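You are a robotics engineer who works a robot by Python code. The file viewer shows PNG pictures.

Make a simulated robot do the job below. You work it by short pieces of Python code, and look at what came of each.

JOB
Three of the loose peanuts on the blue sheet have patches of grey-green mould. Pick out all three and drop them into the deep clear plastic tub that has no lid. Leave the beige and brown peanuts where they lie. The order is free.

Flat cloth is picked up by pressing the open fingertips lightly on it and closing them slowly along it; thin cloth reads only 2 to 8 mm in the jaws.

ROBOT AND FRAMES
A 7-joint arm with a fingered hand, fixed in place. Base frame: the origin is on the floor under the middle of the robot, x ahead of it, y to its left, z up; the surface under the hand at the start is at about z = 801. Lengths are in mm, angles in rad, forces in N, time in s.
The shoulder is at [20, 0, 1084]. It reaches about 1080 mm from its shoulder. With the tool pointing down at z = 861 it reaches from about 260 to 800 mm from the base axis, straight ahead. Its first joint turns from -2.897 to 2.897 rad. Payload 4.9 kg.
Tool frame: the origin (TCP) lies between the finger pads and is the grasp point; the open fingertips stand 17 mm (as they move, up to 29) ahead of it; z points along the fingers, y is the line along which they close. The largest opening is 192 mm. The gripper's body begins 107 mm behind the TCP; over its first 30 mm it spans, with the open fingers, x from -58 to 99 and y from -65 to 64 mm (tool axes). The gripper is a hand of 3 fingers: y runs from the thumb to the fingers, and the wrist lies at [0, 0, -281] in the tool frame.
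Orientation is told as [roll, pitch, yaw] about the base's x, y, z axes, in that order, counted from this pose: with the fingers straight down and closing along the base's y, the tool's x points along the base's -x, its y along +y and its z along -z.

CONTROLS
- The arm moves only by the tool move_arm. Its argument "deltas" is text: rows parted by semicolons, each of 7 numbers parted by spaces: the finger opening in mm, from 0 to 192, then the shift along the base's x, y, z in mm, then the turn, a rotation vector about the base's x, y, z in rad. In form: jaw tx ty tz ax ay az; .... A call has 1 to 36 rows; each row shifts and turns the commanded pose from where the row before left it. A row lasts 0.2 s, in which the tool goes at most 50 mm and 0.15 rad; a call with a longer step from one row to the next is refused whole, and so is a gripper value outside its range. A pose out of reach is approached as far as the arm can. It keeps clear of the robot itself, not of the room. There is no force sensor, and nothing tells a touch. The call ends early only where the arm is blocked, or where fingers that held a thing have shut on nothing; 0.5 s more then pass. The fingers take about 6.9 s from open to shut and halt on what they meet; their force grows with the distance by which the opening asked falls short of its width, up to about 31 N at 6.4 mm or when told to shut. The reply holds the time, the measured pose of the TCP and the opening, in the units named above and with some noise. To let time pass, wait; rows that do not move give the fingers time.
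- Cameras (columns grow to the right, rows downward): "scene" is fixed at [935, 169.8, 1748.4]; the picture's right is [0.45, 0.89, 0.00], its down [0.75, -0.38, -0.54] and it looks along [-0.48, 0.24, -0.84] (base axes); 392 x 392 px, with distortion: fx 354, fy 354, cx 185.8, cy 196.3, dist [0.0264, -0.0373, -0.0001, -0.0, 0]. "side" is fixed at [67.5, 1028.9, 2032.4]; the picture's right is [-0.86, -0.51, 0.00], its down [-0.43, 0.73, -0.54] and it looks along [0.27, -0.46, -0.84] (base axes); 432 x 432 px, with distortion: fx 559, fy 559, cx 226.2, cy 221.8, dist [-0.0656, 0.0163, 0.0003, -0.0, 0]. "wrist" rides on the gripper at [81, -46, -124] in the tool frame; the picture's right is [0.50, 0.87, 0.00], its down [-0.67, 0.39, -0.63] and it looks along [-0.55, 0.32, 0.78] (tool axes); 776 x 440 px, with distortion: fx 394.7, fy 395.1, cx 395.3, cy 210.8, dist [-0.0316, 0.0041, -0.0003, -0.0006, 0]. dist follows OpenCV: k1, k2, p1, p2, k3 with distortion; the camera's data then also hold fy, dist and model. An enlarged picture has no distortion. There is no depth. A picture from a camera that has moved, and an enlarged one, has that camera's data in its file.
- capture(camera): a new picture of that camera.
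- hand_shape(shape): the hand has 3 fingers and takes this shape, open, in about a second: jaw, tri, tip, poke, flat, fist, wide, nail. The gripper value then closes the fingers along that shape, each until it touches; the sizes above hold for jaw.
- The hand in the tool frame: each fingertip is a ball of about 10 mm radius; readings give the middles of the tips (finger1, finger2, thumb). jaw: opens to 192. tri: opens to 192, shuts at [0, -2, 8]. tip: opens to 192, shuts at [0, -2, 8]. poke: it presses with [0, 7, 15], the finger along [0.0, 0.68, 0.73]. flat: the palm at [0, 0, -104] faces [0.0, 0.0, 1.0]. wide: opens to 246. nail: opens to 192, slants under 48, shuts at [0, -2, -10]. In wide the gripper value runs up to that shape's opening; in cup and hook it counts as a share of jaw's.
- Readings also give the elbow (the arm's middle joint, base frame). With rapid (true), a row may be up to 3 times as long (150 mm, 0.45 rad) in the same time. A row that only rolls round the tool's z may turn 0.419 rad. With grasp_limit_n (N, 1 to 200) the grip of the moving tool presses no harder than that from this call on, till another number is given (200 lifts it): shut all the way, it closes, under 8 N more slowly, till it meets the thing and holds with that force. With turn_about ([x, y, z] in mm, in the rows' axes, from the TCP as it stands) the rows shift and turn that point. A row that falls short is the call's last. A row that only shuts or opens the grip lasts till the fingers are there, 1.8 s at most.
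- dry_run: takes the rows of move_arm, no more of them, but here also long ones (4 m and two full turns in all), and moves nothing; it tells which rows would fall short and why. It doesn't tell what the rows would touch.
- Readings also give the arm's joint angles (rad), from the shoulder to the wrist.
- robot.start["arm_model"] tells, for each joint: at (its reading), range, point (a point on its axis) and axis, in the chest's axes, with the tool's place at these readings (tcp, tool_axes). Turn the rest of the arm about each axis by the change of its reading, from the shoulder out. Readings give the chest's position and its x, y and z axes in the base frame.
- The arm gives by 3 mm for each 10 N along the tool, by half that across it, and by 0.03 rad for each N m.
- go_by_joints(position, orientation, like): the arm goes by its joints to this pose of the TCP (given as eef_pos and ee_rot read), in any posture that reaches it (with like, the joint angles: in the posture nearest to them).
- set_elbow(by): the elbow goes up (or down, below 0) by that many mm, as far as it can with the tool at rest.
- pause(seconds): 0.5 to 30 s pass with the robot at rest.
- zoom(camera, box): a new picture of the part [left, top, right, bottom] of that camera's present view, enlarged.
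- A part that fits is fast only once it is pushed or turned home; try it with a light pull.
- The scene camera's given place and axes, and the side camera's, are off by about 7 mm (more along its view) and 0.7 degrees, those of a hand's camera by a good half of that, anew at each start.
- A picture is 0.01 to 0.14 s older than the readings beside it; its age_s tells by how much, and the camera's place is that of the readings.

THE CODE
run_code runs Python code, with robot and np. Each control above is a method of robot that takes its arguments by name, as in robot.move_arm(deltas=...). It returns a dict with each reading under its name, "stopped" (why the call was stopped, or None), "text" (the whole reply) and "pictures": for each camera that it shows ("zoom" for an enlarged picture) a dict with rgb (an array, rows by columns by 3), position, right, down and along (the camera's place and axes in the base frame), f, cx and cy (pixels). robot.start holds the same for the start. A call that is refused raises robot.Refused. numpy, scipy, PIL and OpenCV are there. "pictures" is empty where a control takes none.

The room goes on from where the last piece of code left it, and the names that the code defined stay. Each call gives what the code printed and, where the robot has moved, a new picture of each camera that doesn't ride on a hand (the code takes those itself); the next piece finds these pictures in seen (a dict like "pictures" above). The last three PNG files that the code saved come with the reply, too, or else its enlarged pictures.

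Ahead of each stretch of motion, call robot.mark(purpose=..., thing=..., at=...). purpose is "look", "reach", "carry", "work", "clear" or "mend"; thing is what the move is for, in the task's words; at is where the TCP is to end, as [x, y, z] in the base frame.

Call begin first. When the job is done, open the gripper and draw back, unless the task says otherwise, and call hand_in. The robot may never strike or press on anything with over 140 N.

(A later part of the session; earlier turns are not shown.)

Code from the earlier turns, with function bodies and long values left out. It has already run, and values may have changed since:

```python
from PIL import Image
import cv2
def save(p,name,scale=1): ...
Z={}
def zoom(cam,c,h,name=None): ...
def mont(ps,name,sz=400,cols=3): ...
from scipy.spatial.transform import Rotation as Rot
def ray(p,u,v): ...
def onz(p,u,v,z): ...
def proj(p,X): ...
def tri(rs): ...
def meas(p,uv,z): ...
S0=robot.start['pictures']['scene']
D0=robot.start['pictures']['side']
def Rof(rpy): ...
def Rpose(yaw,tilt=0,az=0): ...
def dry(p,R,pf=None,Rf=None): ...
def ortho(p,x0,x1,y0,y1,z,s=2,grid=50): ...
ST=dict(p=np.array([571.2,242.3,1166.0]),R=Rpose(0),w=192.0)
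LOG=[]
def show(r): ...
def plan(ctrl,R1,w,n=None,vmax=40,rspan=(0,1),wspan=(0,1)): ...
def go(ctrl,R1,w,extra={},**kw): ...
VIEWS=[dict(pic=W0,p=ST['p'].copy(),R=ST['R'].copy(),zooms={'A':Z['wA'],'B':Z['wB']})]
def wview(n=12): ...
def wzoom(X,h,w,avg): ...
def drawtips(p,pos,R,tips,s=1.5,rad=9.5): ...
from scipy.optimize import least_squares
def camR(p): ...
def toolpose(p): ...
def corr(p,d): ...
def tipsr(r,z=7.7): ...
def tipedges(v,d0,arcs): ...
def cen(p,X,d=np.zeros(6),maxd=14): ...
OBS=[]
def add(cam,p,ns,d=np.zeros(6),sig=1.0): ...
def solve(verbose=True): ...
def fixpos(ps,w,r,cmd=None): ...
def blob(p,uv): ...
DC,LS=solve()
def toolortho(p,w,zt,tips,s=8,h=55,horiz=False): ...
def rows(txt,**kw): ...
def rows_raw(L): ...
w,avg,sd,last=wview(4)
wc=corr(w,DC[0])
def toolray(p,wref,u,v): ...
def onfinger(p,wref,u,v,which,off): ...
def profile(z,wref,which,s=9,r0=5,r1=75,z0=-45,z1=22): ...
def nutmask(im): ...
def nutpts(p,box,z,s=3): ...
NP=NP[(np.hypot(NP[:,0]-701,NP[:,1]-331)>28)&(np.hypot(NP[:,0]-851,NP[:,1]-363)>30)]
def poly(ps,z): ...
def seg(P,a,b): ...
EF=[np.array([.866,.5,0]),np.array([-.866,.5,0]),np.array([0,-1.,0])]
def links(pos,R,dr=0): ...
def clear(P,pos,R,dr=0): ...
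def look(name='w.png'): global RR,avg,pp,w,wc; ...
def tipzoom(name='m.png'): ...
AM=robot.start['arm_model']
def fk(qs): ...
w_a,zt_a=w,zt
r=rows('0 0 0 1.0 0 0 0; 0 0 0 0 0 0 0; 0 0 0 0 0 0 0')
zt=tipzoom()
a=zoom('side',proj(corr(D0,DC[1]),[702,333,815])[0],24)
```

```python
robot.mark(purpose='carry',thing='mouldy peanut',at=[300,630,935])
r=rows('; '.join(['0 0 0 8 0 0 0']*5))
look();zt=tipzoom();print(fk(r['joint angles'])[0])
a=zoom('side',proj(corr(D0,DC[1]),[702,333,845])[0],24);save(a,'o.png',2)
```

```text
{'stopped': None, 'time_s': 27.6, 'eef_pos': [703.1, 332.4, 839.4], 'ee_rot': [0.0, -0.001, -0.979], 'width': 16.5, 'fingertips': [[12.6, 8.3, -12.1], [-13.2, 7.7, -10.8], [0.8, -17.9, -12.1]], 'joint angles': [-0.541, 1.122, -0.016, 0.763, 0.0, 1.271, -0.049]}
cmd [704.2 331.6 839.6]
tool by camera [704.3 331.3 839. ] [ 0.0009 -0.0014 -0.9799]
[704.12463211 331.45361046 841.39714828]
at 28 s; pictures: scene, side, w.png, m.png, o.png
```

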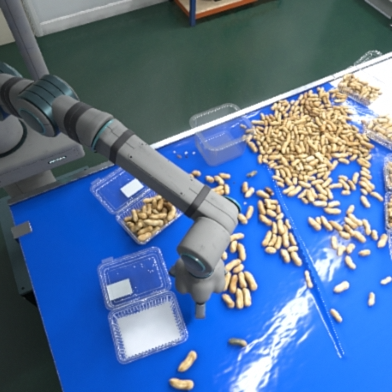

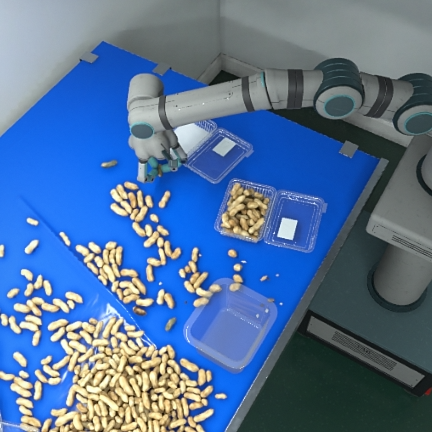

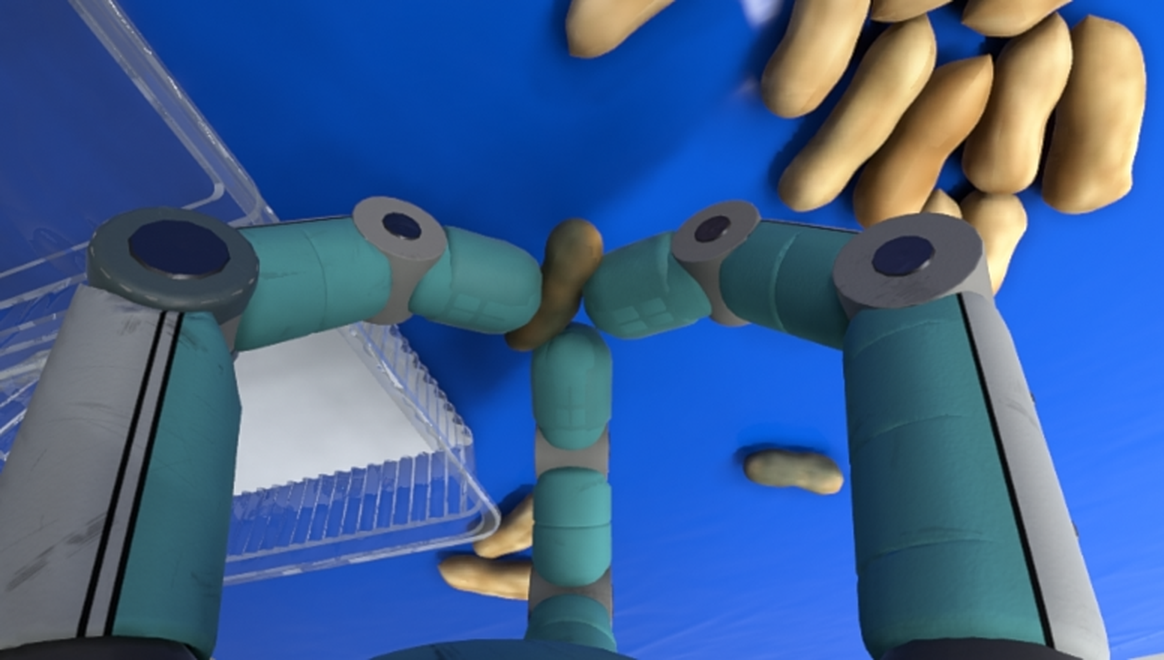

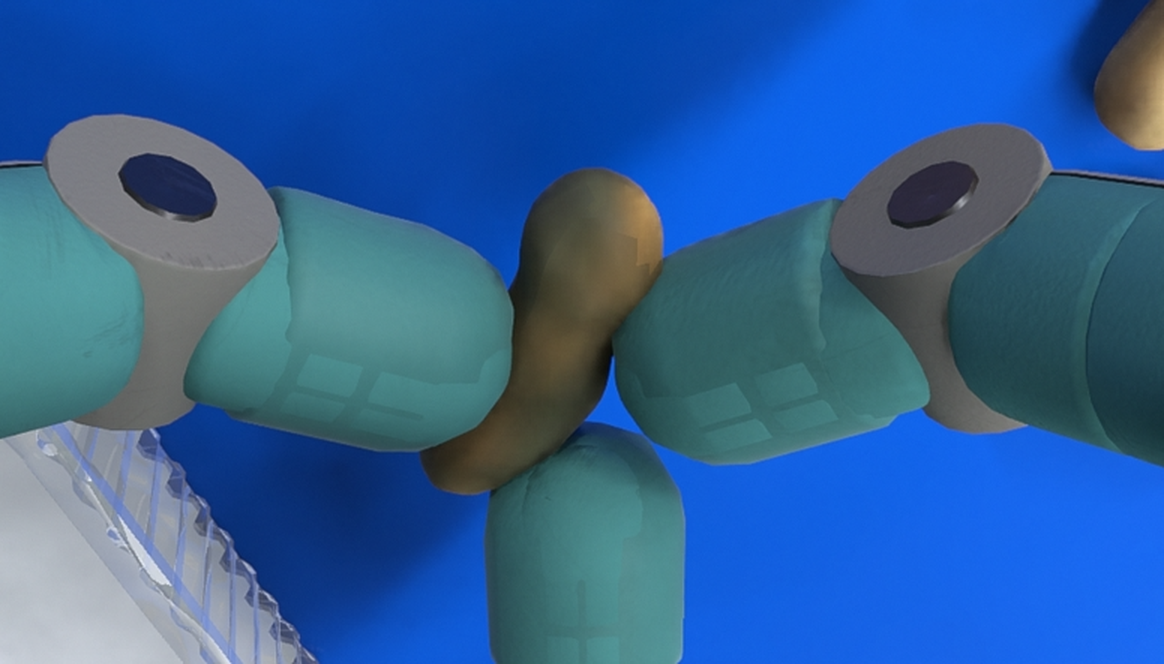

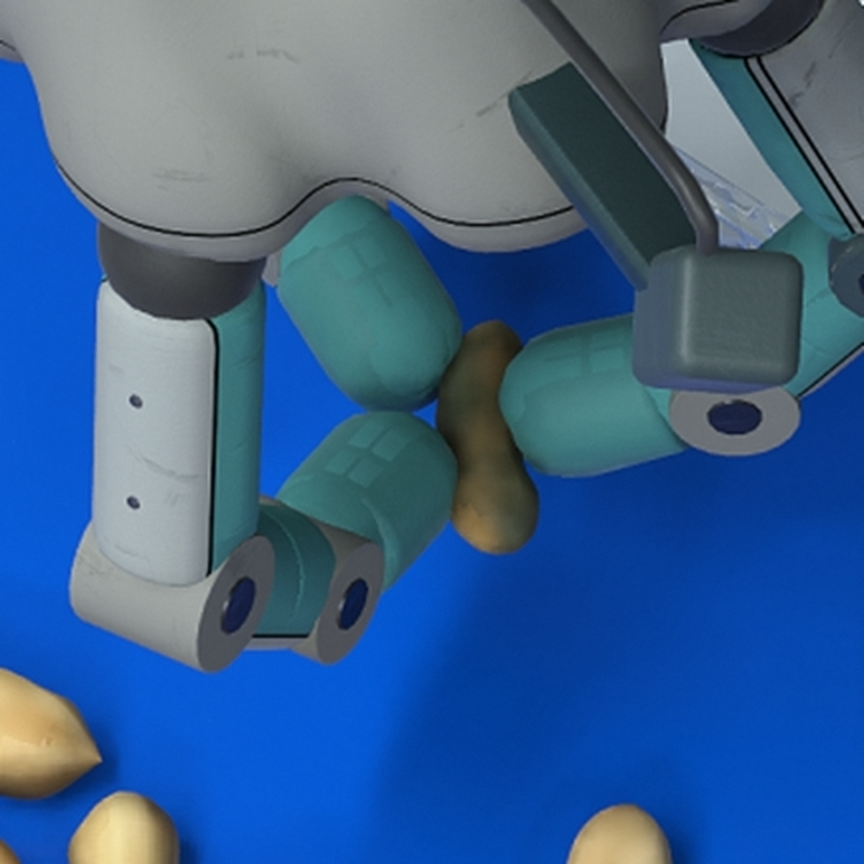

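```python
zd=corr(Z['dT'],DC[1]);zs=corr(Z['sT'],DC[2])
def rrect(c,a,b,rad,th,z,n=12):
    P=[]
    for k,(sx,sy) in enumerate([(1,1),(-1,1),(-1,-1),(1,-1)]):
        for t in np.linspace(k*np.pi/2,(k+1)*np.pi/2,n): P.append([sx*(a-rad)+rad*np.cos(t),sy*(b-rad)+rad*np.sin(t)])
    P=np.array(P+P[:1])@np.array([[np.cos(th),np.sin(th)],[-np.sin(th),np.cos(th)]])+c
    return np.c_[P,np.full(len(P),z)]
def sdf(X,c,a,b,rad,th):
    P=(X[:,:2]-c)@np.array([[np.cos(th),-np.sin(th)],[np.sin(th),np.cos(th)]]);qq=np.abs(P)-[a-rad,b-rad]
    return np.linalg.norm(np.maximum(qq,0),axis=1)+np.minimum(qq.max(1),0)-rad
od=[(430,121),(375,137),(345,168),(250,310),(175,425),(159,475),(185,538),(300,609),(450,699),(520,714),(590,683),(680,545),(765,385),(773,335),(735,268),(620,202),(490,135)]
os_=[(111,245),(125,210),(165,184),(270,145),(400,103),(450,106),(495,135),(560,225),(628,310),(630,342),(590,378),(460,429),(320,475),(270,471),(225,440),(165,350)]
def f(x):
    X=np.array([onz(zd,u/2,v/2,x[6]) for u,v in od]+[onz(zs,u/2,v/2,x[6]) for u,v in os_]);return sdf(X,x[:2],*x[2:6])
s=least_squares(f,[300,630,80,88,30,0,920]);TUB=s.x;print(TUB.round(2),np.std(s.fun))
ims=[]
for z in (zd,zs):
    im=cv2.resize(z['rgb'].astype(np.uint8),(650,650));k=650/z['rgb'].shape[0]
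    cv2.polylines(im,[(proj(z,rrect(TUB[:2],*TUB[2:7]))*k).astype(np.int32)],True,(255,255,0));ims.append(im)
Image.fromarray(np.hstack(ims)).save('m.png')
za=wzoom(LS['A'],40,wc,avg);fixpos([za],w,r);q=corr(za,DC[0]);m=meas(q,proj(q,LS['A'])[0],LS['A'][2]);print(m);OBS.append(('wrist',za,'A',m['uv'],.7));save(za,'o.png');ZA=[za,VIEWS[1]['zooms']['A']]
```

```text
[299.77 628.84  81.41  87.64  36.51  -0.01 915.63] 1.0374727705769162
{'c': array([850.1, 362.9]), 'ang': np.float64(43.7), 'L': np.float64(49.4), 'W': np.float64(26.2), 'uv': (np.float64(380.42903725630765), np.float64(220.4247820355681))}
at 28 s; pictures: m.png, o.png
```

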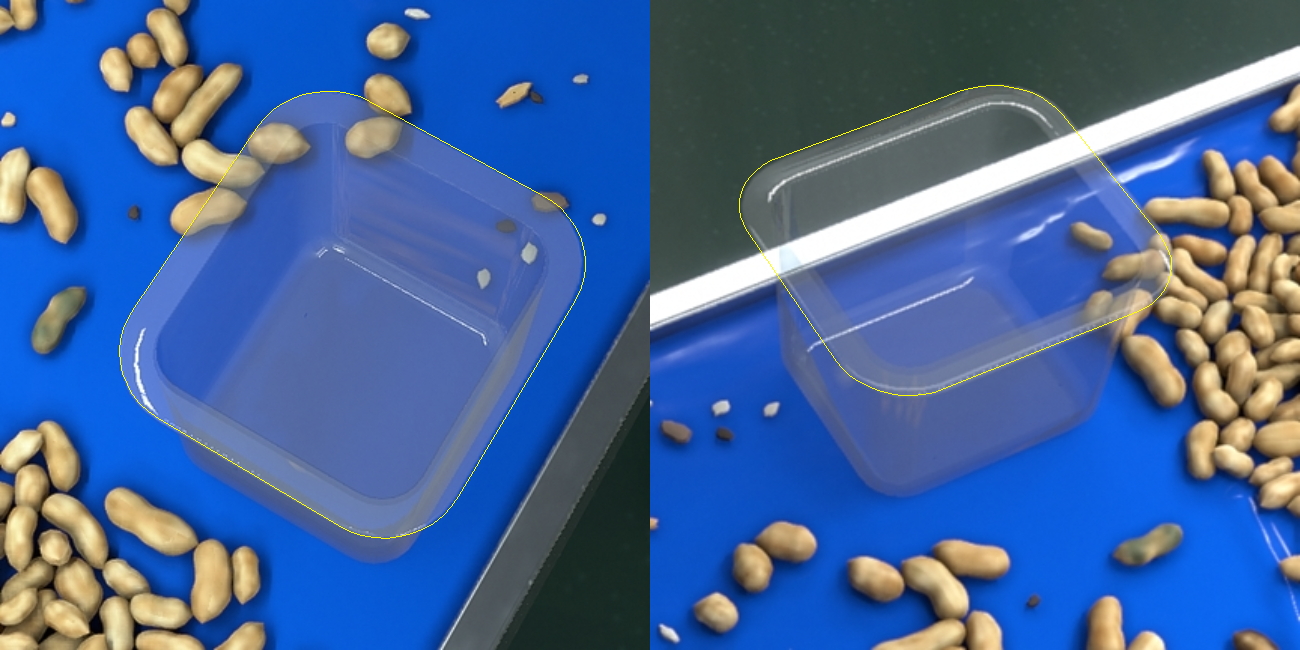

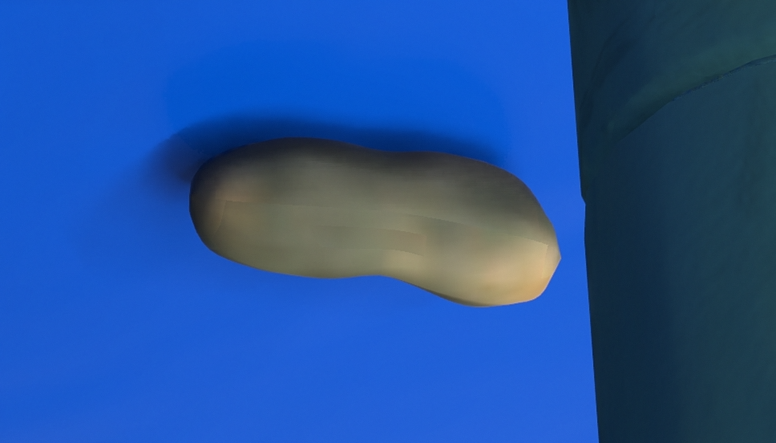

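```python
TR=np.c_[np.vstack([np.linspace(a,b,6) for a,b in zip(rrect(TUB[:2],*TUB[2:7])[:-1],rrect(TUB[:2],*TUB[2:7])[1:])])]
def dens(P,step=2):
    return np.vstack([np.linspace(a,b,int(np.linalg.norm(b-a)/step)+2) for a,b in zip(P[:-1],P[1:])])
TR=np.vstack([dens(rrect(TUB[:2],TUB[2]-k,TUB[3]-k,TUB[4]-k,TUB[5],TUB[6])) for k in (0,6,12)]);TR=np.c_[TR,np.zeros(len(TR))]
ctrl=[[690,342,950],[330,607,1015],[300,629,925]];R1=Rpose(-35)
_,pts,Rr=plan(ctrl,R1,0,n=20)
cl=[clear(TR,p,Q.as_matrix(),-12).min() for p,Q in zip(pts,Rr)];print(np.round(cl))
robot.mark(purpose='carry',thing='mouldy peanut',at=[300,629,925])
if min(cl)>12: r=go(ctrl,R1,0,n=20)
look()
a=zoom('side',proj(corr(D0,DC[1]),[300,629,900])[0],66);b=zoom('scene',proj(corr(S0,DC[2]),[300,629,900])[0],50);mont([a,b],'m.png',650,2)
```

```text
[347. 346. 341. 330. 312. 289. 261. 230. 198. 166. 135. 103.  77.  62.
  52.  50.  46.  40.  35.  31.  29.]
{'stopped': None, 'time_s': 31.9, 'eef_pos': [299.8, 628.3, 924.2], 'ee_rot': [0.003, 0.004, -0.615], 'width': 16.6, 'fingertips': [[12.6, 8.3, -12.1], [-13.2, 7.7, -10.8], [0.8, -17.9, -12.1]], 'joint angles': [-1.251, 0.714, 0.091, 1.124, 0.002, 1.21, 0.295]}
cmd [300. 629. 925.]
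tool by camera [299.9 628.5 923.8] [ 0.0022  0.002  -0.6162]
at 32 s; pictures: scene, side, w.png, m.png
```

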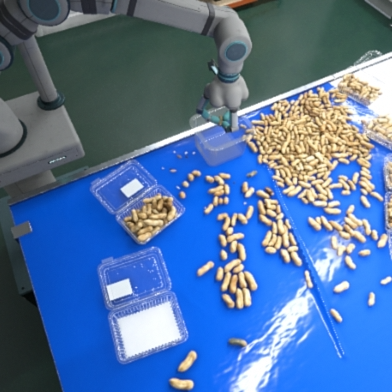

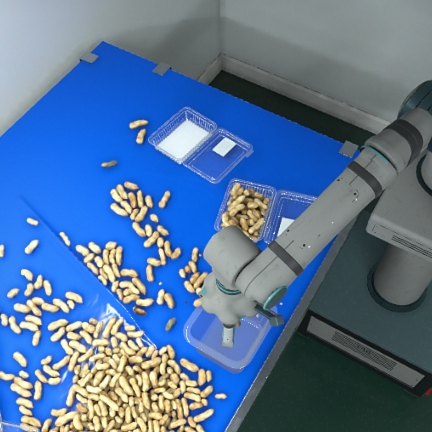

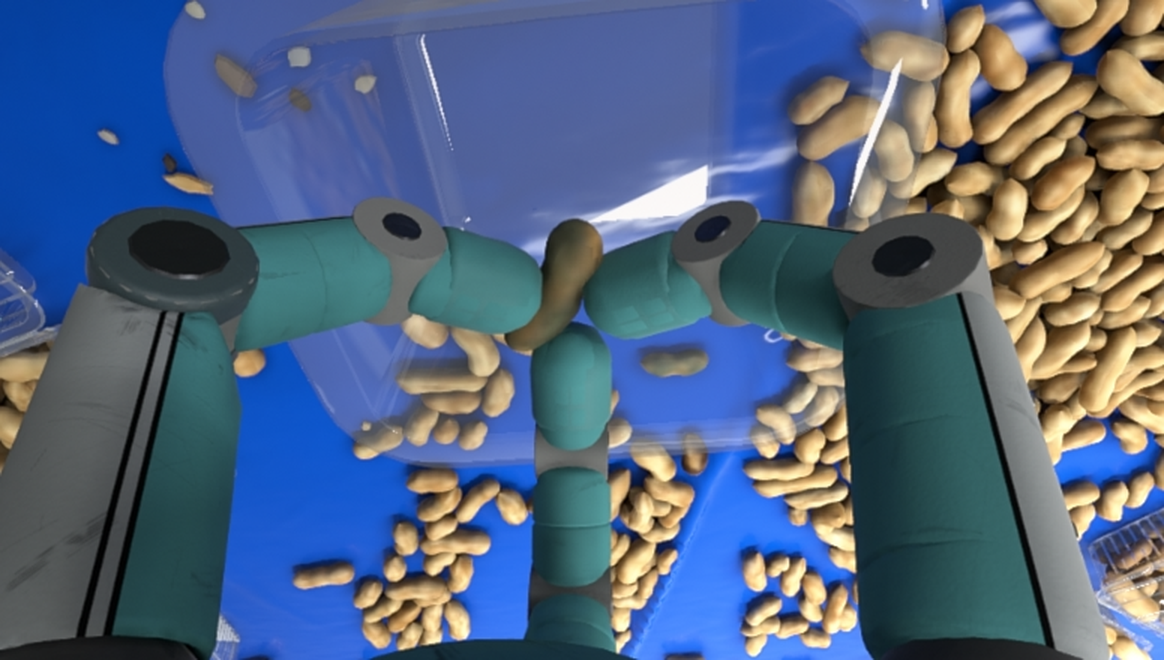

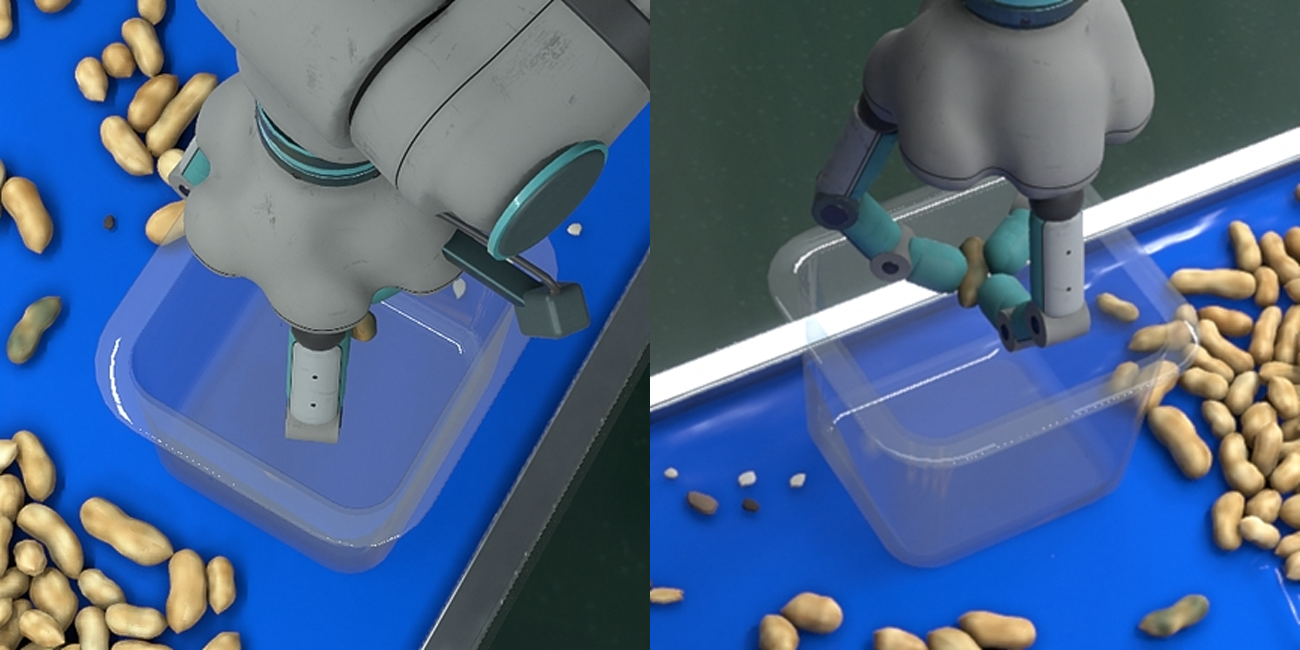

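```python
robot.mark(purpose='clear',thing='mouldy peanut',at=[300,629,925])
r=rows('43 0 0 0 0 0 0')
look();fixpos([w],dict(w),r);avg['position']=w['position'];wc=corr(w,DC[0]);pp,RR=toolpose(w)
im=cv2.resize(w['rgb'],None,fx=1.5,fy=1.5,interpolation=cv2.INTER_CUBIC)
cv2.polylines(im,[(proj(wc,dens(rrect(TUB[:2],*TUB[2:7])))*1.5).astype(np.int32)],True,(255,255,0))
cv2.circle(im,tuple((proj(wc,LS['C'])[0]*1.5).astype(int).tolist()),3,(255,0,0),-1)
Image.fromarray(im).save('w.png');WT=w
zc=wzoom(LS['C'],40,wc,avg)
b=zoom('scene',proj(corr(S0,DC[2]),[300,629,900])[0],50);b=drawtips(corr(b,DC[2]),pp,RR,r['fingertips'],2.2,10);Image.fromarray(b).save('m.png')
sA=zoom('scene',(237,342),30);dA=zoom('side',(109,164),30)
box=(815,885,328,398)
Image.fromarray(np.hstack([ortho(corr(sA,DC[2]),*box,809,6,10),ortho(corr(dA,DC[1]),*box,809,6,10),ortho(corr(Z['wA'],DC[0]),*box,809,6,10)])).save('o.png')
```

```text
{'stopped': None, 'time_s': 33.0, 'eef_pos': [300.1, 628.4, 924.6], 'ee_rot': [0.005, 0.004, -0.615], 'width': 45.9, 'fingertips': [[27.6, 16.0, -9.9], [-27.0, 16.3, -9.3], [0.6, -31.1, -10.0]], 'joint angles': [-1.251, 0.714, 0.091, 1.124, 0.003, 1.208, 0.295]}
cmd [300. 629. 925.]
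tool by camera [300.1 628.5 924.1] [ 0.0031  0.003  -0.6163]
at 33 s; pictures: scene, side, w.png, m.png, o.png
```

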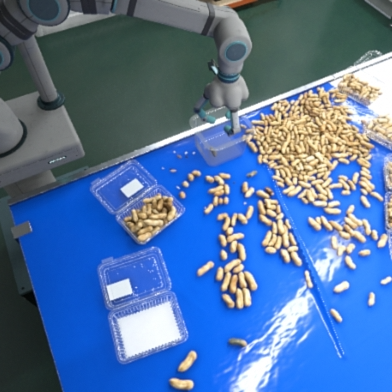

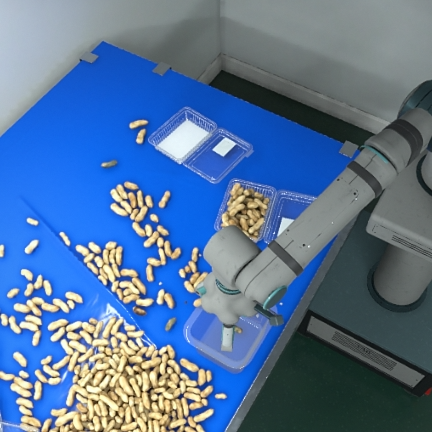

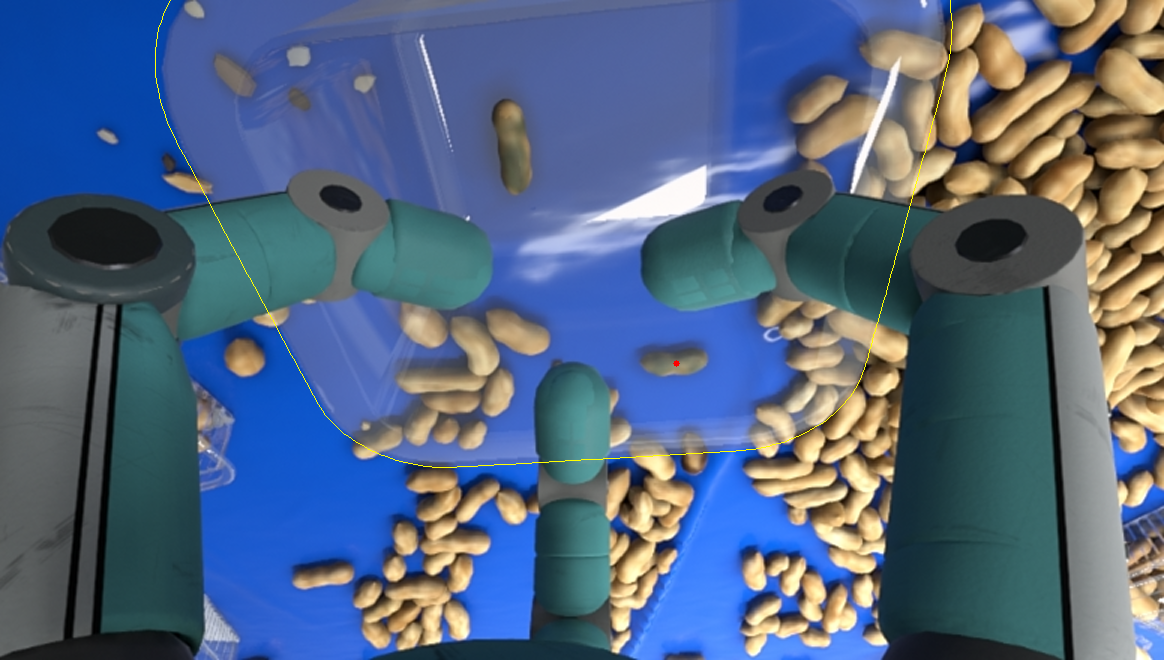

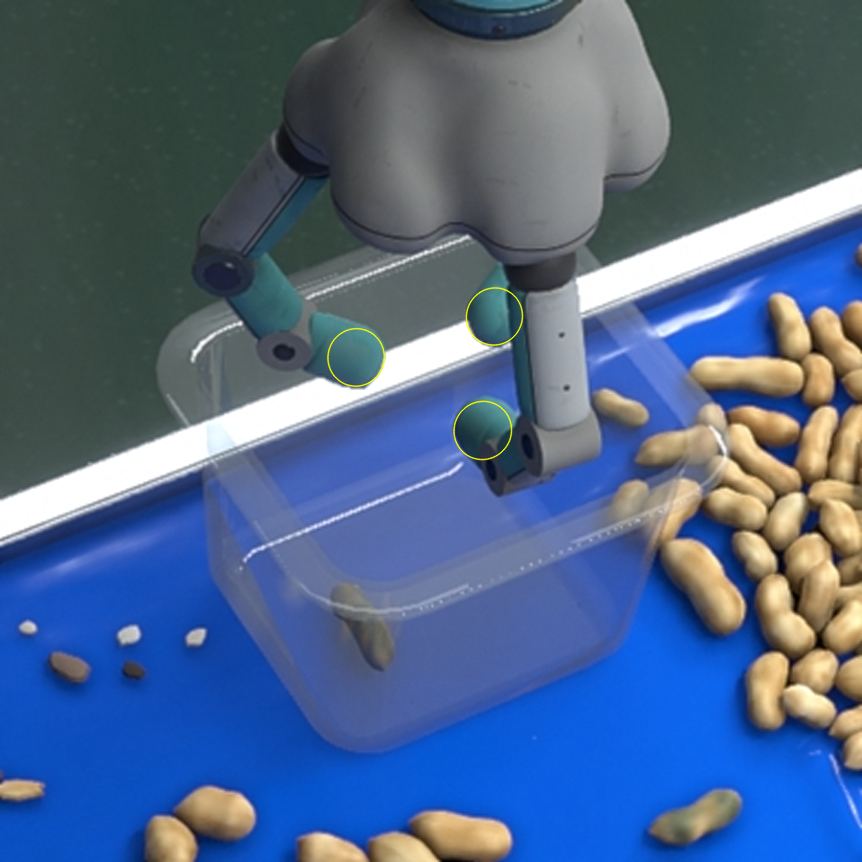

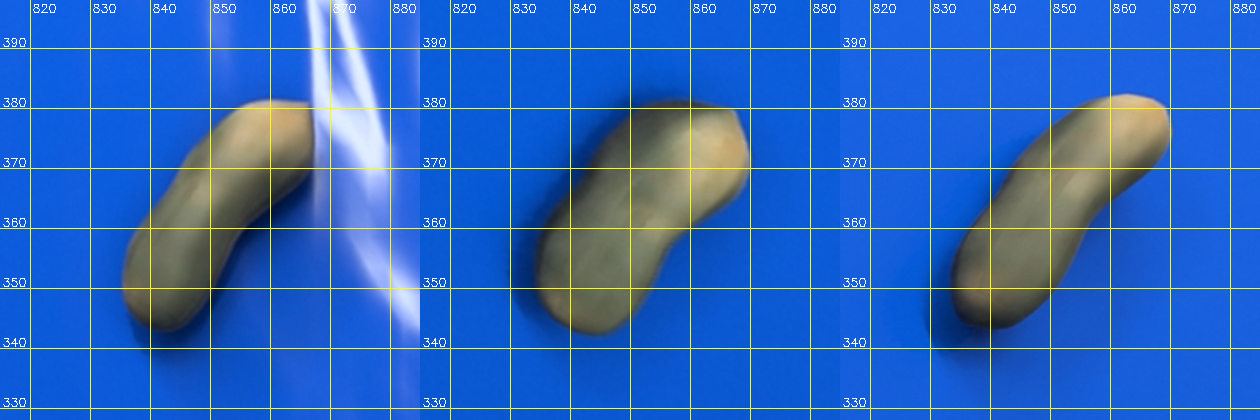

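```python
def links(pos,R,rt=30):
    out=[];dr=rt-30
    for i,e in enumerate(EF):
        ch=[(30+dr,-10),(55+dr,-19.5),(77+dr*.8,-53.5),(45,-108)]
        P=[pos+R@(e*a+np.array([0,0,b])) for a,b in ch]
        out.append([(P[0],P[1],10.5),(P[1],P[2],12.5),(P[2],P[3],15)])
    body=[]
    for k in range(6):
        e=np.array([np.cos(np.radians(30+60*k)),np.sin(np.radians(30+60*k)),0]);body.append((pos+R@(e*45+[0,0,-121]),pos+R@(e*45+[0,0,-145]),20))
    out.append(body);e=np.array([.866,-.5,0])
    out.append([(pos+R@(e*100+[0,0,-132]),pos+R@(e*105+[0,0,-139]),20)])
    return out
RIM=poly([(540,293),(600,286),(650,280),(662,273),(668,260),(673,270),(685,276),(775,263),(790,255),(794,240),(782,140)],836)
Ac=np.array([850.2,364.0])
def poseA(az,th,zc=811.5,rc=19):
    R=Rpose(az-30,th,az);mid=(EF[0]+EF[2])/2*rc+[0,0,-10]
    return np.r_[Ac,zc]-R@mid,R
for az in (40,45,50):
    for th in (27,28,29,30,31,32,33):
        pos,R=poseA(az,th);t=dry(pos+[2,1,-3],R,ST['p'],ST['R']).split('\n')[0]
        print(az,th,pos.round(1),t[:75],clear(RIM,pos,R,26),clear(NP,pos,R,26))
```

```text
40 27 [860.2 372.4 806.9] would fall short: row 1 (row 1: the arm is stretched; short by 13.0 mm and  [ 95.  140.4  56.8  56.7  24.1] [  9.1  86.4  92.4  76.1 107.7]
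40 28 [860.2 372.4 807.1] would fall short: row 1 (row 1: the arm is stretched; short by 7.0 mm and 0 [ 93.8 138.9  55.8  54.8  21.6] [  8.4  86.3  92.4  75.3 107.2]
40 29 [860.3 372.5 807.4] every row is in reach [ 92.5 137.4  54.8  53.   19.1] [  7.7  86.3  92.4  74.6 106.6]
40 30 [860.3 372.5 807.6] every row is in reach [ 91.2 135.9  53.8  51.2  16.5] [  7.   86.2  92.4  73.9 106.1]
40 31 [860.4 372.5 807.8] every row is in reach [ 89.9 134.4  52.7  49.3  14. ] [  6.4  86.2  92.4  73.1 105.6]
40 32 [860.4 372.6 808.1] every row is in reach [ 88.5 132.9  51.7  47.5  11.5] [  5.7  86.1  92.4  72.4 105.1]
40 33 [860.5 372.6 808.3] every row is in reach [ 87.2 131.3  50.5  45.7   8.9] [  5.   86.   92.5  71.7 104.6]
45 27 [859.4 373.2 806.9] would fall short: row 1 (row 1: the arm is stretched; short by 20.0 mm and  [ 89.6 140.4  62.1  54.4  23.2] [ 11.4  84.1  93.3  78.9 115.6]
45 28 [859.5 373.3 807.1] would fall short: row 1 (row 1: the arm is stretched; short by 13.0 mm and  [ 88.3 138.9  61.1  52.5  20.8] [ 10.8  84.   93.3  78.3 115.1]
45 29 [859.5 373.3 807.4] would fall short: row 1 (row 1: the arm is stretched; short by 8.0 mm and 0 [ 87.1 137.4  60.   50.5  18.3] [ 10.3  84.   93.4  77.7 114.7]
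45 30 [859.6 373.4 807.6] every row is in reach [ 85.8 135.8  58.9  48.6  15.9] [  9.8  83.9  93.4  77.1 114.3]
45 31 [859.6 373.4 807.8] every row is in reach [ 84.4 134.3  57.7  46.7  13.5] [  9.2  83.9  93.4  76.5 113.8]
45 32 [859.6 373.4 808.1] every row is in reach [ 83.1 132.7  56.6  44.7  11.1] [  8.7  83.9  93.4  75.9 113.4]
45 33 [859.7 373.5 808.3] every row is in reach [ 81.7 131.2  55.4  42.8   8.7] [  8.2  83.8  93.4  75.3 113. ]
50 27 [858.6 374.  806.9] would fall short: row 1 (row 1: the arm is stretched; short by 27.0 mm and  [ 84.1 140.5  67.5  53.2  23.4] [ 14.9  81.6  93.9  82.  123.5]
50 28 [858.6 374.  807.1] would fall short: row 1 (row 1: the arm is stretched; short by 20.0 mm and  [ 82.9 139.   66.4  51.2  21.2] [ 14.6  81.6  93.9  81.5 123.1]
50 29 [858.7 374.1 807.4] would fall short: row 1 (row 1: the arm is stretched; short by 13.0 mm and  [ 81.7 137.4  65.3  49.2  19. ] [ 14.1  81.6  93.9  81.1 122.7]
50 30 [858.7 374.1 807.6] would fall short: row 1 (row 1: the arm is stretched; short by 10.0 mm and  [ 80.4 135.8  64.1  47.2  16.7] [ 13.7  81.6  93.9  80.6 122.4]
50 31 [858.7 374.2 807.8] every row is in reach [ 79.1 134.2  62.9  45.2  14.6] [ 13.3  81.6  93.9  80.1 122. ]
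50 32 [858.8 374.2 808.1] every row is in reach [ 77.7 132.6  61.7  43.2  12.4] [ 13.   81.5  93.9  79.6 121.7]
50 33 [858.8 374.3 808.3] every row is in reach [ 76.3 131.   60.4  41.1  10.3] [ 12.6  81.5  93.9  79.2 121.4]
at 33 s; pictures: scene, side
```

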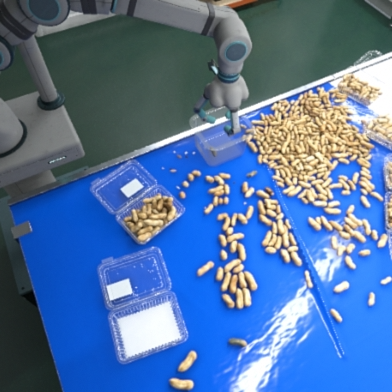

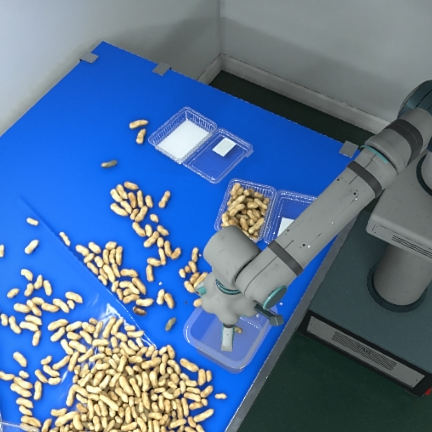

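```python
posA,RA=poseA(48,31.3)
pre=posA+[-3,-2,30]
ctrl=[[330,615,1000],[835,372,985],pre]
_,pts,Rr=plan(ctrl,RA,34,n=25,rspan=(0.05,0.85))
cl=[min(clear(TR,p,Q.as_matrix(),31).min(),clear(RIM,p,Q.as_matrix(),31).min()) for p,Q in zip(pts,Rr)];print(np.round(cl))
robot.mark(purpose='reach',thing='mouldy peanut',at=[round(float(x)) for x in posA])
if min(cl)>12: r=go(ctrl,RA,34,n=25,rspan=(0.05,0.85),wspan=(0.3,0.38))
look();zt=tipzoom()
```

```text
[ 19.  21.  26.  31.  34.  41.  43.  49.  60.  73.  93. 118. 141. 168.
 164. 151. 136. 122. 108.  95.  85.  78.  68.  55.  46.  43.]
{'stopped': None, 'time_s': 38.5, 'eef_pos': [855.1, 372.5, 836.7], 'ee_rot': [0.296, -0.465, 0.242], 'width': 33.7, 'fingertips': [[23.5, 12.7, -10.4], [-22.5, 12.4, -10.0], [0.2, -26.9, -9.8]], 'joint angles': [-0.428, 1.363, -0.045, 0.426, 0.267, 0.908, -1.569]}
cmd [856.10762549 371.89310068 837.89073468]
tool by camera [855.8 372.  837.8] [ 0.2952 -0.4663  0.2441]
at 38 s; pictures: scene, side, w.png, m.png
```

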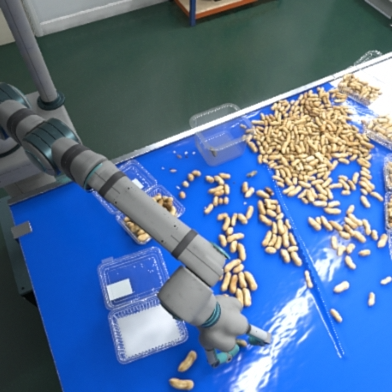

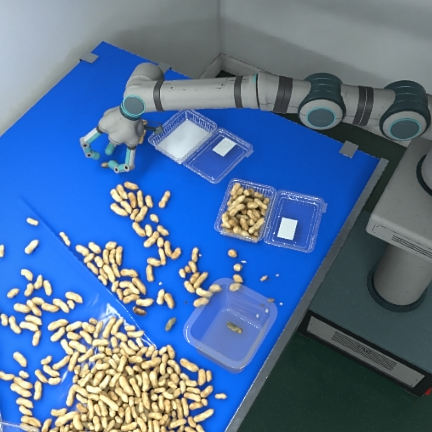

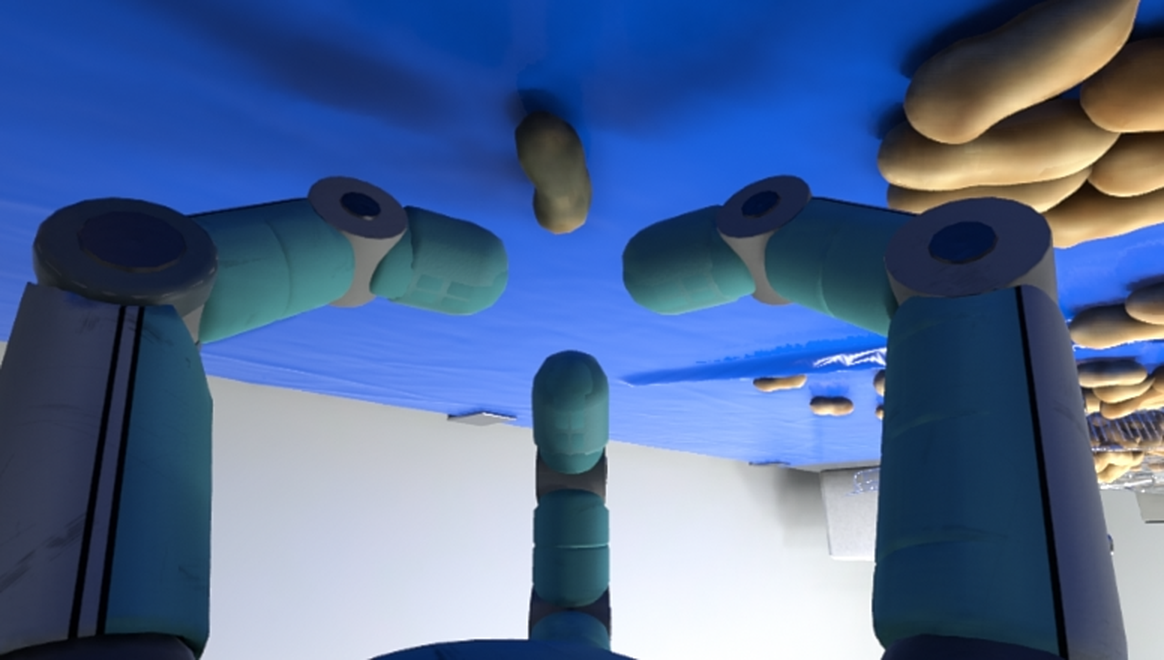

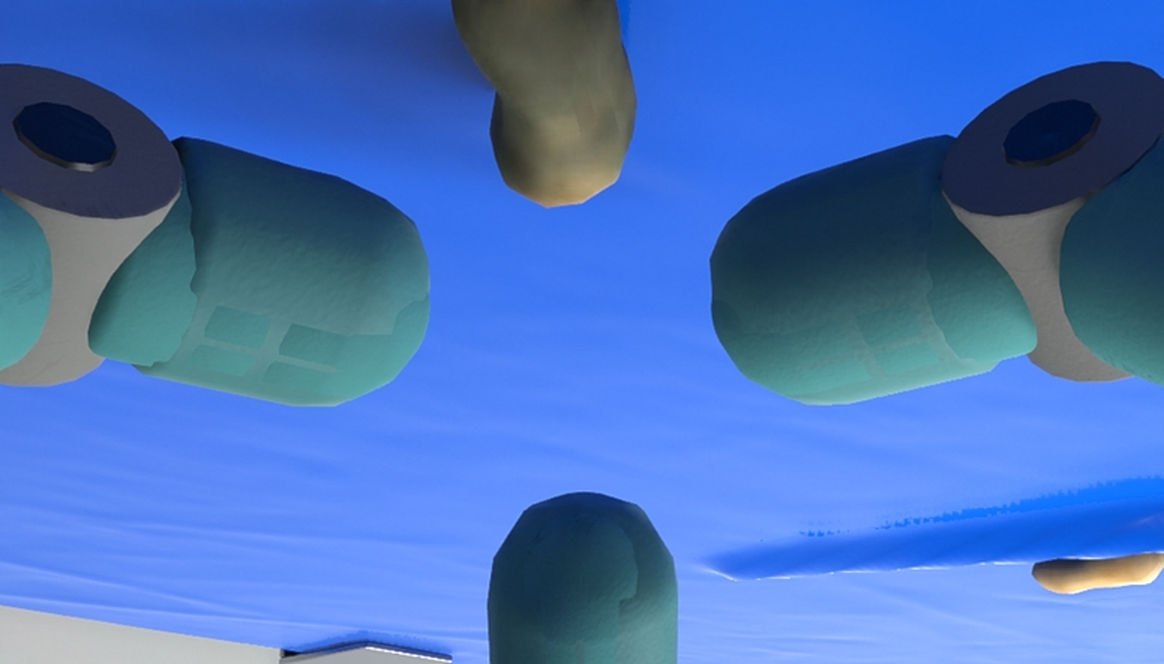

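```python
za=wzoom(LS['A'],55,wc,avg);q=corr(za,DC[0]);m=meas(q,proj(q,LS['A'])[0],LS['A'][2]);print(m)
OBS.append(('wrist',za,'A',m['uv'],.9));DC,LS=solve();wc=corr(w,DC[0])
a=zoom('side',proj(corr(D0,DC[1]),[850,363,830])[0],30)
ia=drawtips(corr(a,DC[1]),pp,RR,r['fingertips'],1.6,10)
ib=drawtips(corr(a,DC[1]),posA,RA,tipsr(19,-10),1.6,10)
Image.fromarray(np.hstack([ia,ib])).save('o.png')
Image.fromarray(drawtips(corr(za,DC[0]),posA,RA,list(tipsr(19,-10))+list(tipsr(26.7,-10)),1.5,10)).save('m.png')
```

```text
{'c': array([851.6, 362.3]), 'ang': np.float64(50.8), 'L': np.float64(56.0), 'W': np.float64(17.3), 'uv': (np.float64(376.61961180841007), np.float64(215.6438133339195))}
cost 66.2867355067648 185 rad 10.55964441737727 dr [-0.55971322  1.29307941  0.45232677]
[[ 6.0155  0.4817  1.9306  0.003   0.0006  0.0008]
 [-1.3454 -0.3803 -0.1802  0.0025 -0.0036  0.0012]
 [ 3.6597  3.7977 14.975  -0.0102  0.0059  0.0026]]
A [851.8 362.8 808.3] [0.9 0.4 0.8]
B [701.9 330.8 806.9] [0.7 0.4 1.2]
C [440.4 669.9 807.7] [1.7 1.8 1.4]
P1 [834.4 234.5 808.7] [1.1 0.8 1.3]
P2 [870.1 199.6 809.1] [1.4 1.  1.2]
P3 [650.4 383.  808. ] [0.9 0.8 1.3]
P4 [639.4 447.1 808.9] [0.9 0.9 1.3]
at 38 s; pictures: o.png, m.png
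```

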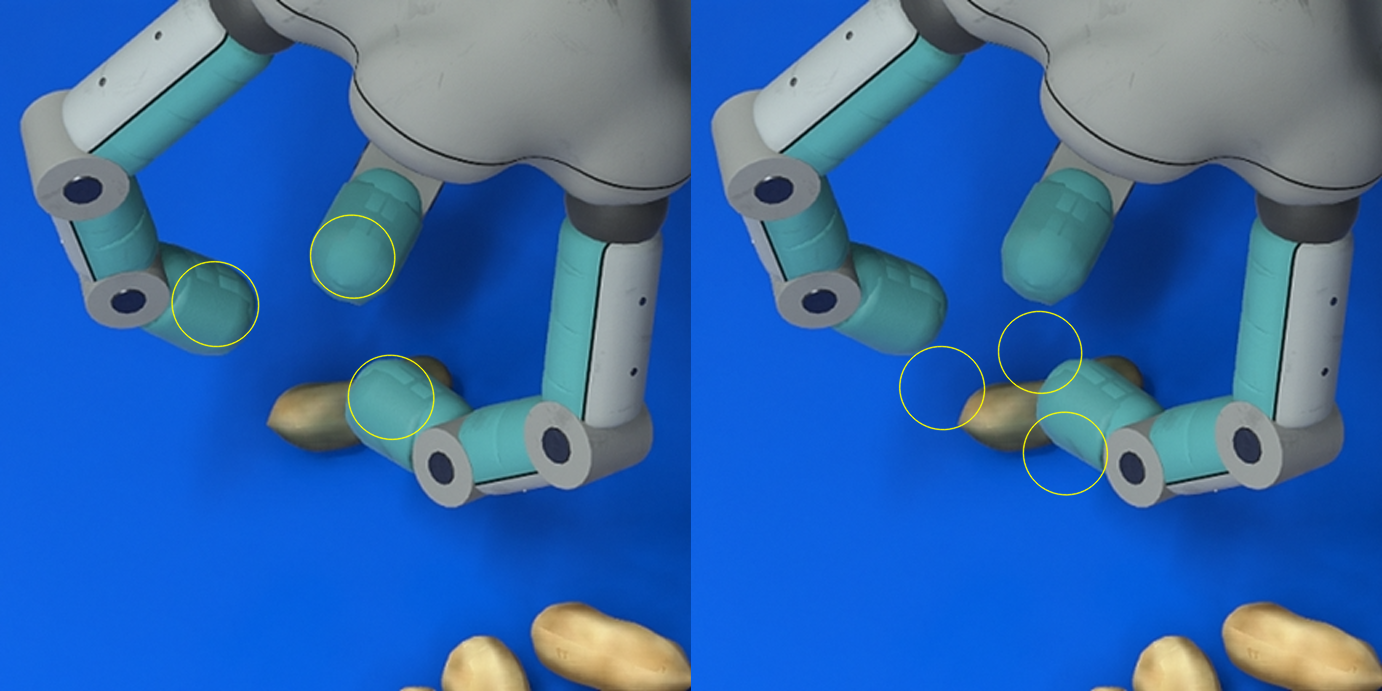

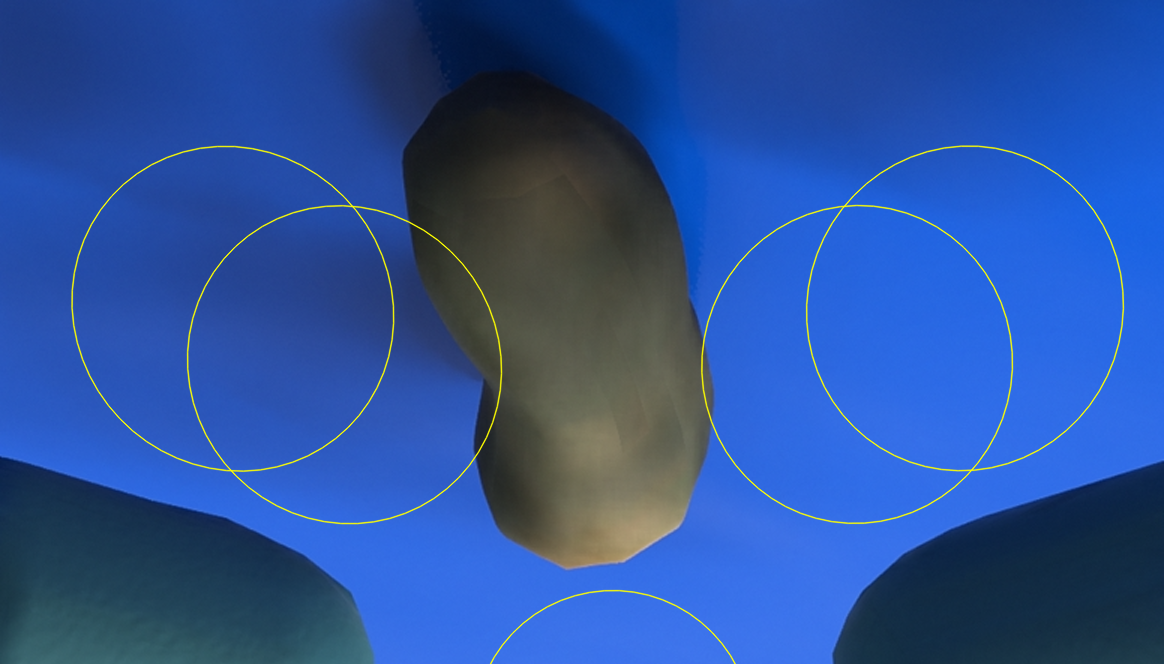

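```python
tgt=posA+[1.2,0.0,-0.4]
robot.mark(purpose='reach',thing='mouldy peanut',at=[round(float(x)) for x in tgt])
r=go([tgt+[0,0,15],tgt],RA,34,n=5)
look();zt=tipzoom();print(fk(r['joint angles'])[0])
a=zoom('side',proj(corr(D0,DC[1]),[830,343,830])[0],42);save(a,'o.png',2)
```

```text
{'stopped': None, 'time_s': 39.6, 'eef_pos': [860.7, 374.3, 809.0], 'ee_rot': [0.297, -0.469, 0.241], 'width': 33.9, 'fingertips': [[23.5, 12.7, -10.4], [-22.5, 12.4, -10.0], [0.2, -26.9, -9.8]], 'joint angles': [-0.426, 1.501, -0.103, 0.314, 0.262, 0.935, -1.56]}
cmd [860.30762549 373.89310068 807.49073468]
tool by camera [860.7 373.5 809.7] [ 0.2976 -0.4675  0.2435]
[860.84802643 373.52969534 811.62563005]
at 40 s; pictures: scene, side, w.png, m.png, o.png
```

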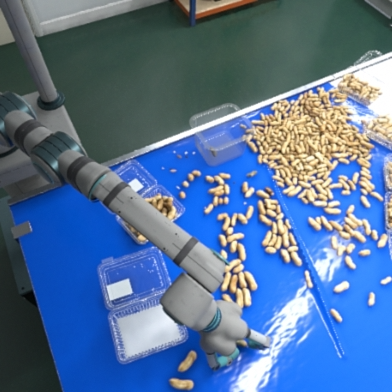

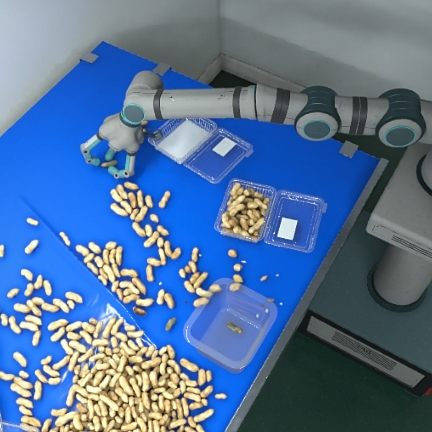

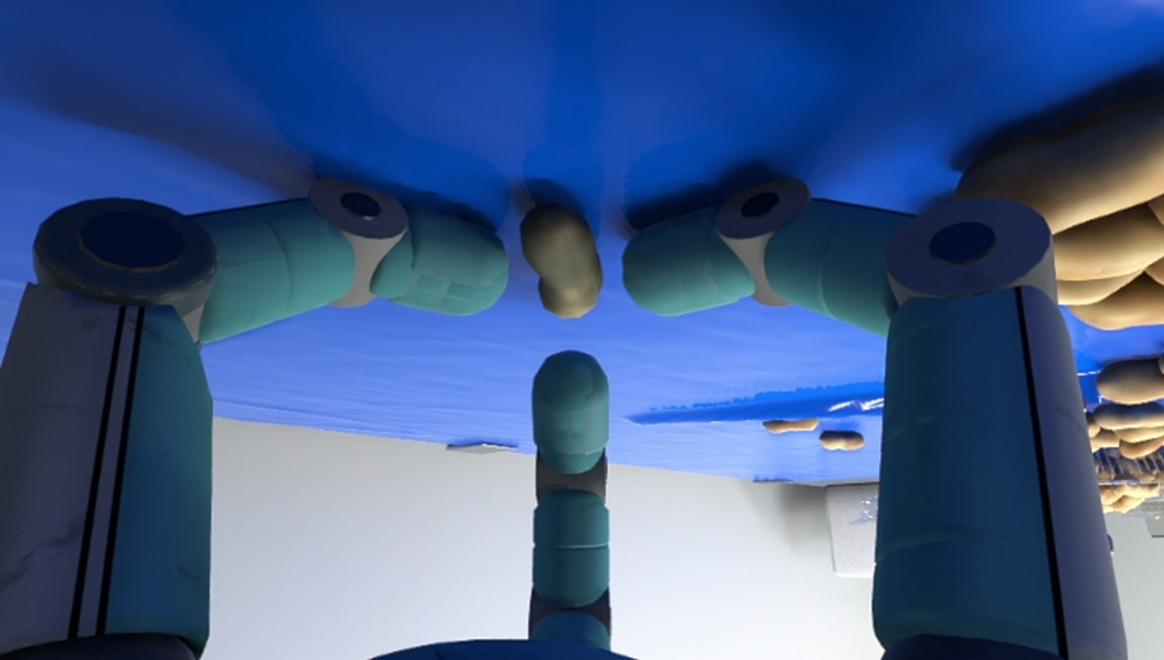

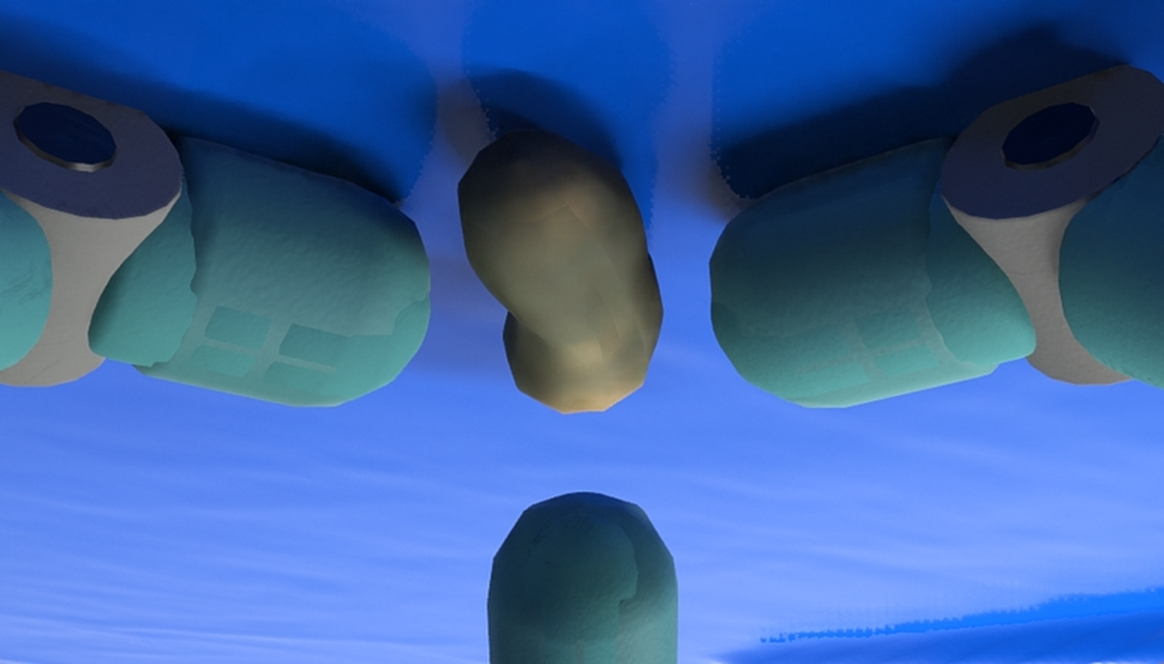

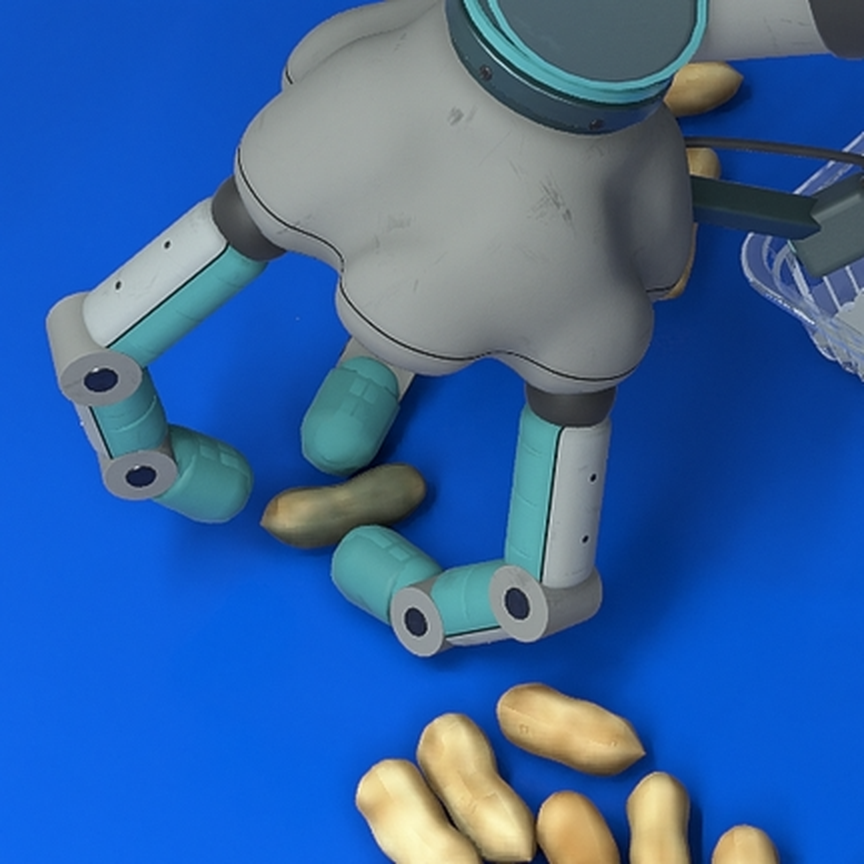

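```python
r=rows('12.5 0 0 0 0 0 0; 12.5 0 0 0 0 0 0; 12.5 0 0 0 0 0 0',grasp_limit_n=5)
look();zt=tipzoom();print(fk(r['joint angles'])[0])
a=zoom('side',proj(corr(D0,DC[1]),[850,363,815])[0],24);save(a,'o.png',2)
```

```text
{'stopped': None, 'time_s': 40.7, 'eef_pos': [861.0, 374.1, 807.4], 'ee_rot': [0.296, -0.464, 0.243], 'width': 20.9, 'fingertips': [[15.0, 9.2, -12.6], [-14.9, 8.3, -13.7], [-0.5, -19.7, -12.4]], 'joint angles': [-0.426, 1.504, -0.103, 0.314, 0.262, 0.935, -1.56]}
cmd [860.30762549 373.89310068 807.49073468]
tool by camera [860.1 372.6 807.6] [ 0.2944 -0.4665  0.2442]
[860.09958983 373.19008426 808.86623787]
at 41 s; pictures: scene, side, w.png, m.png, o.png
```

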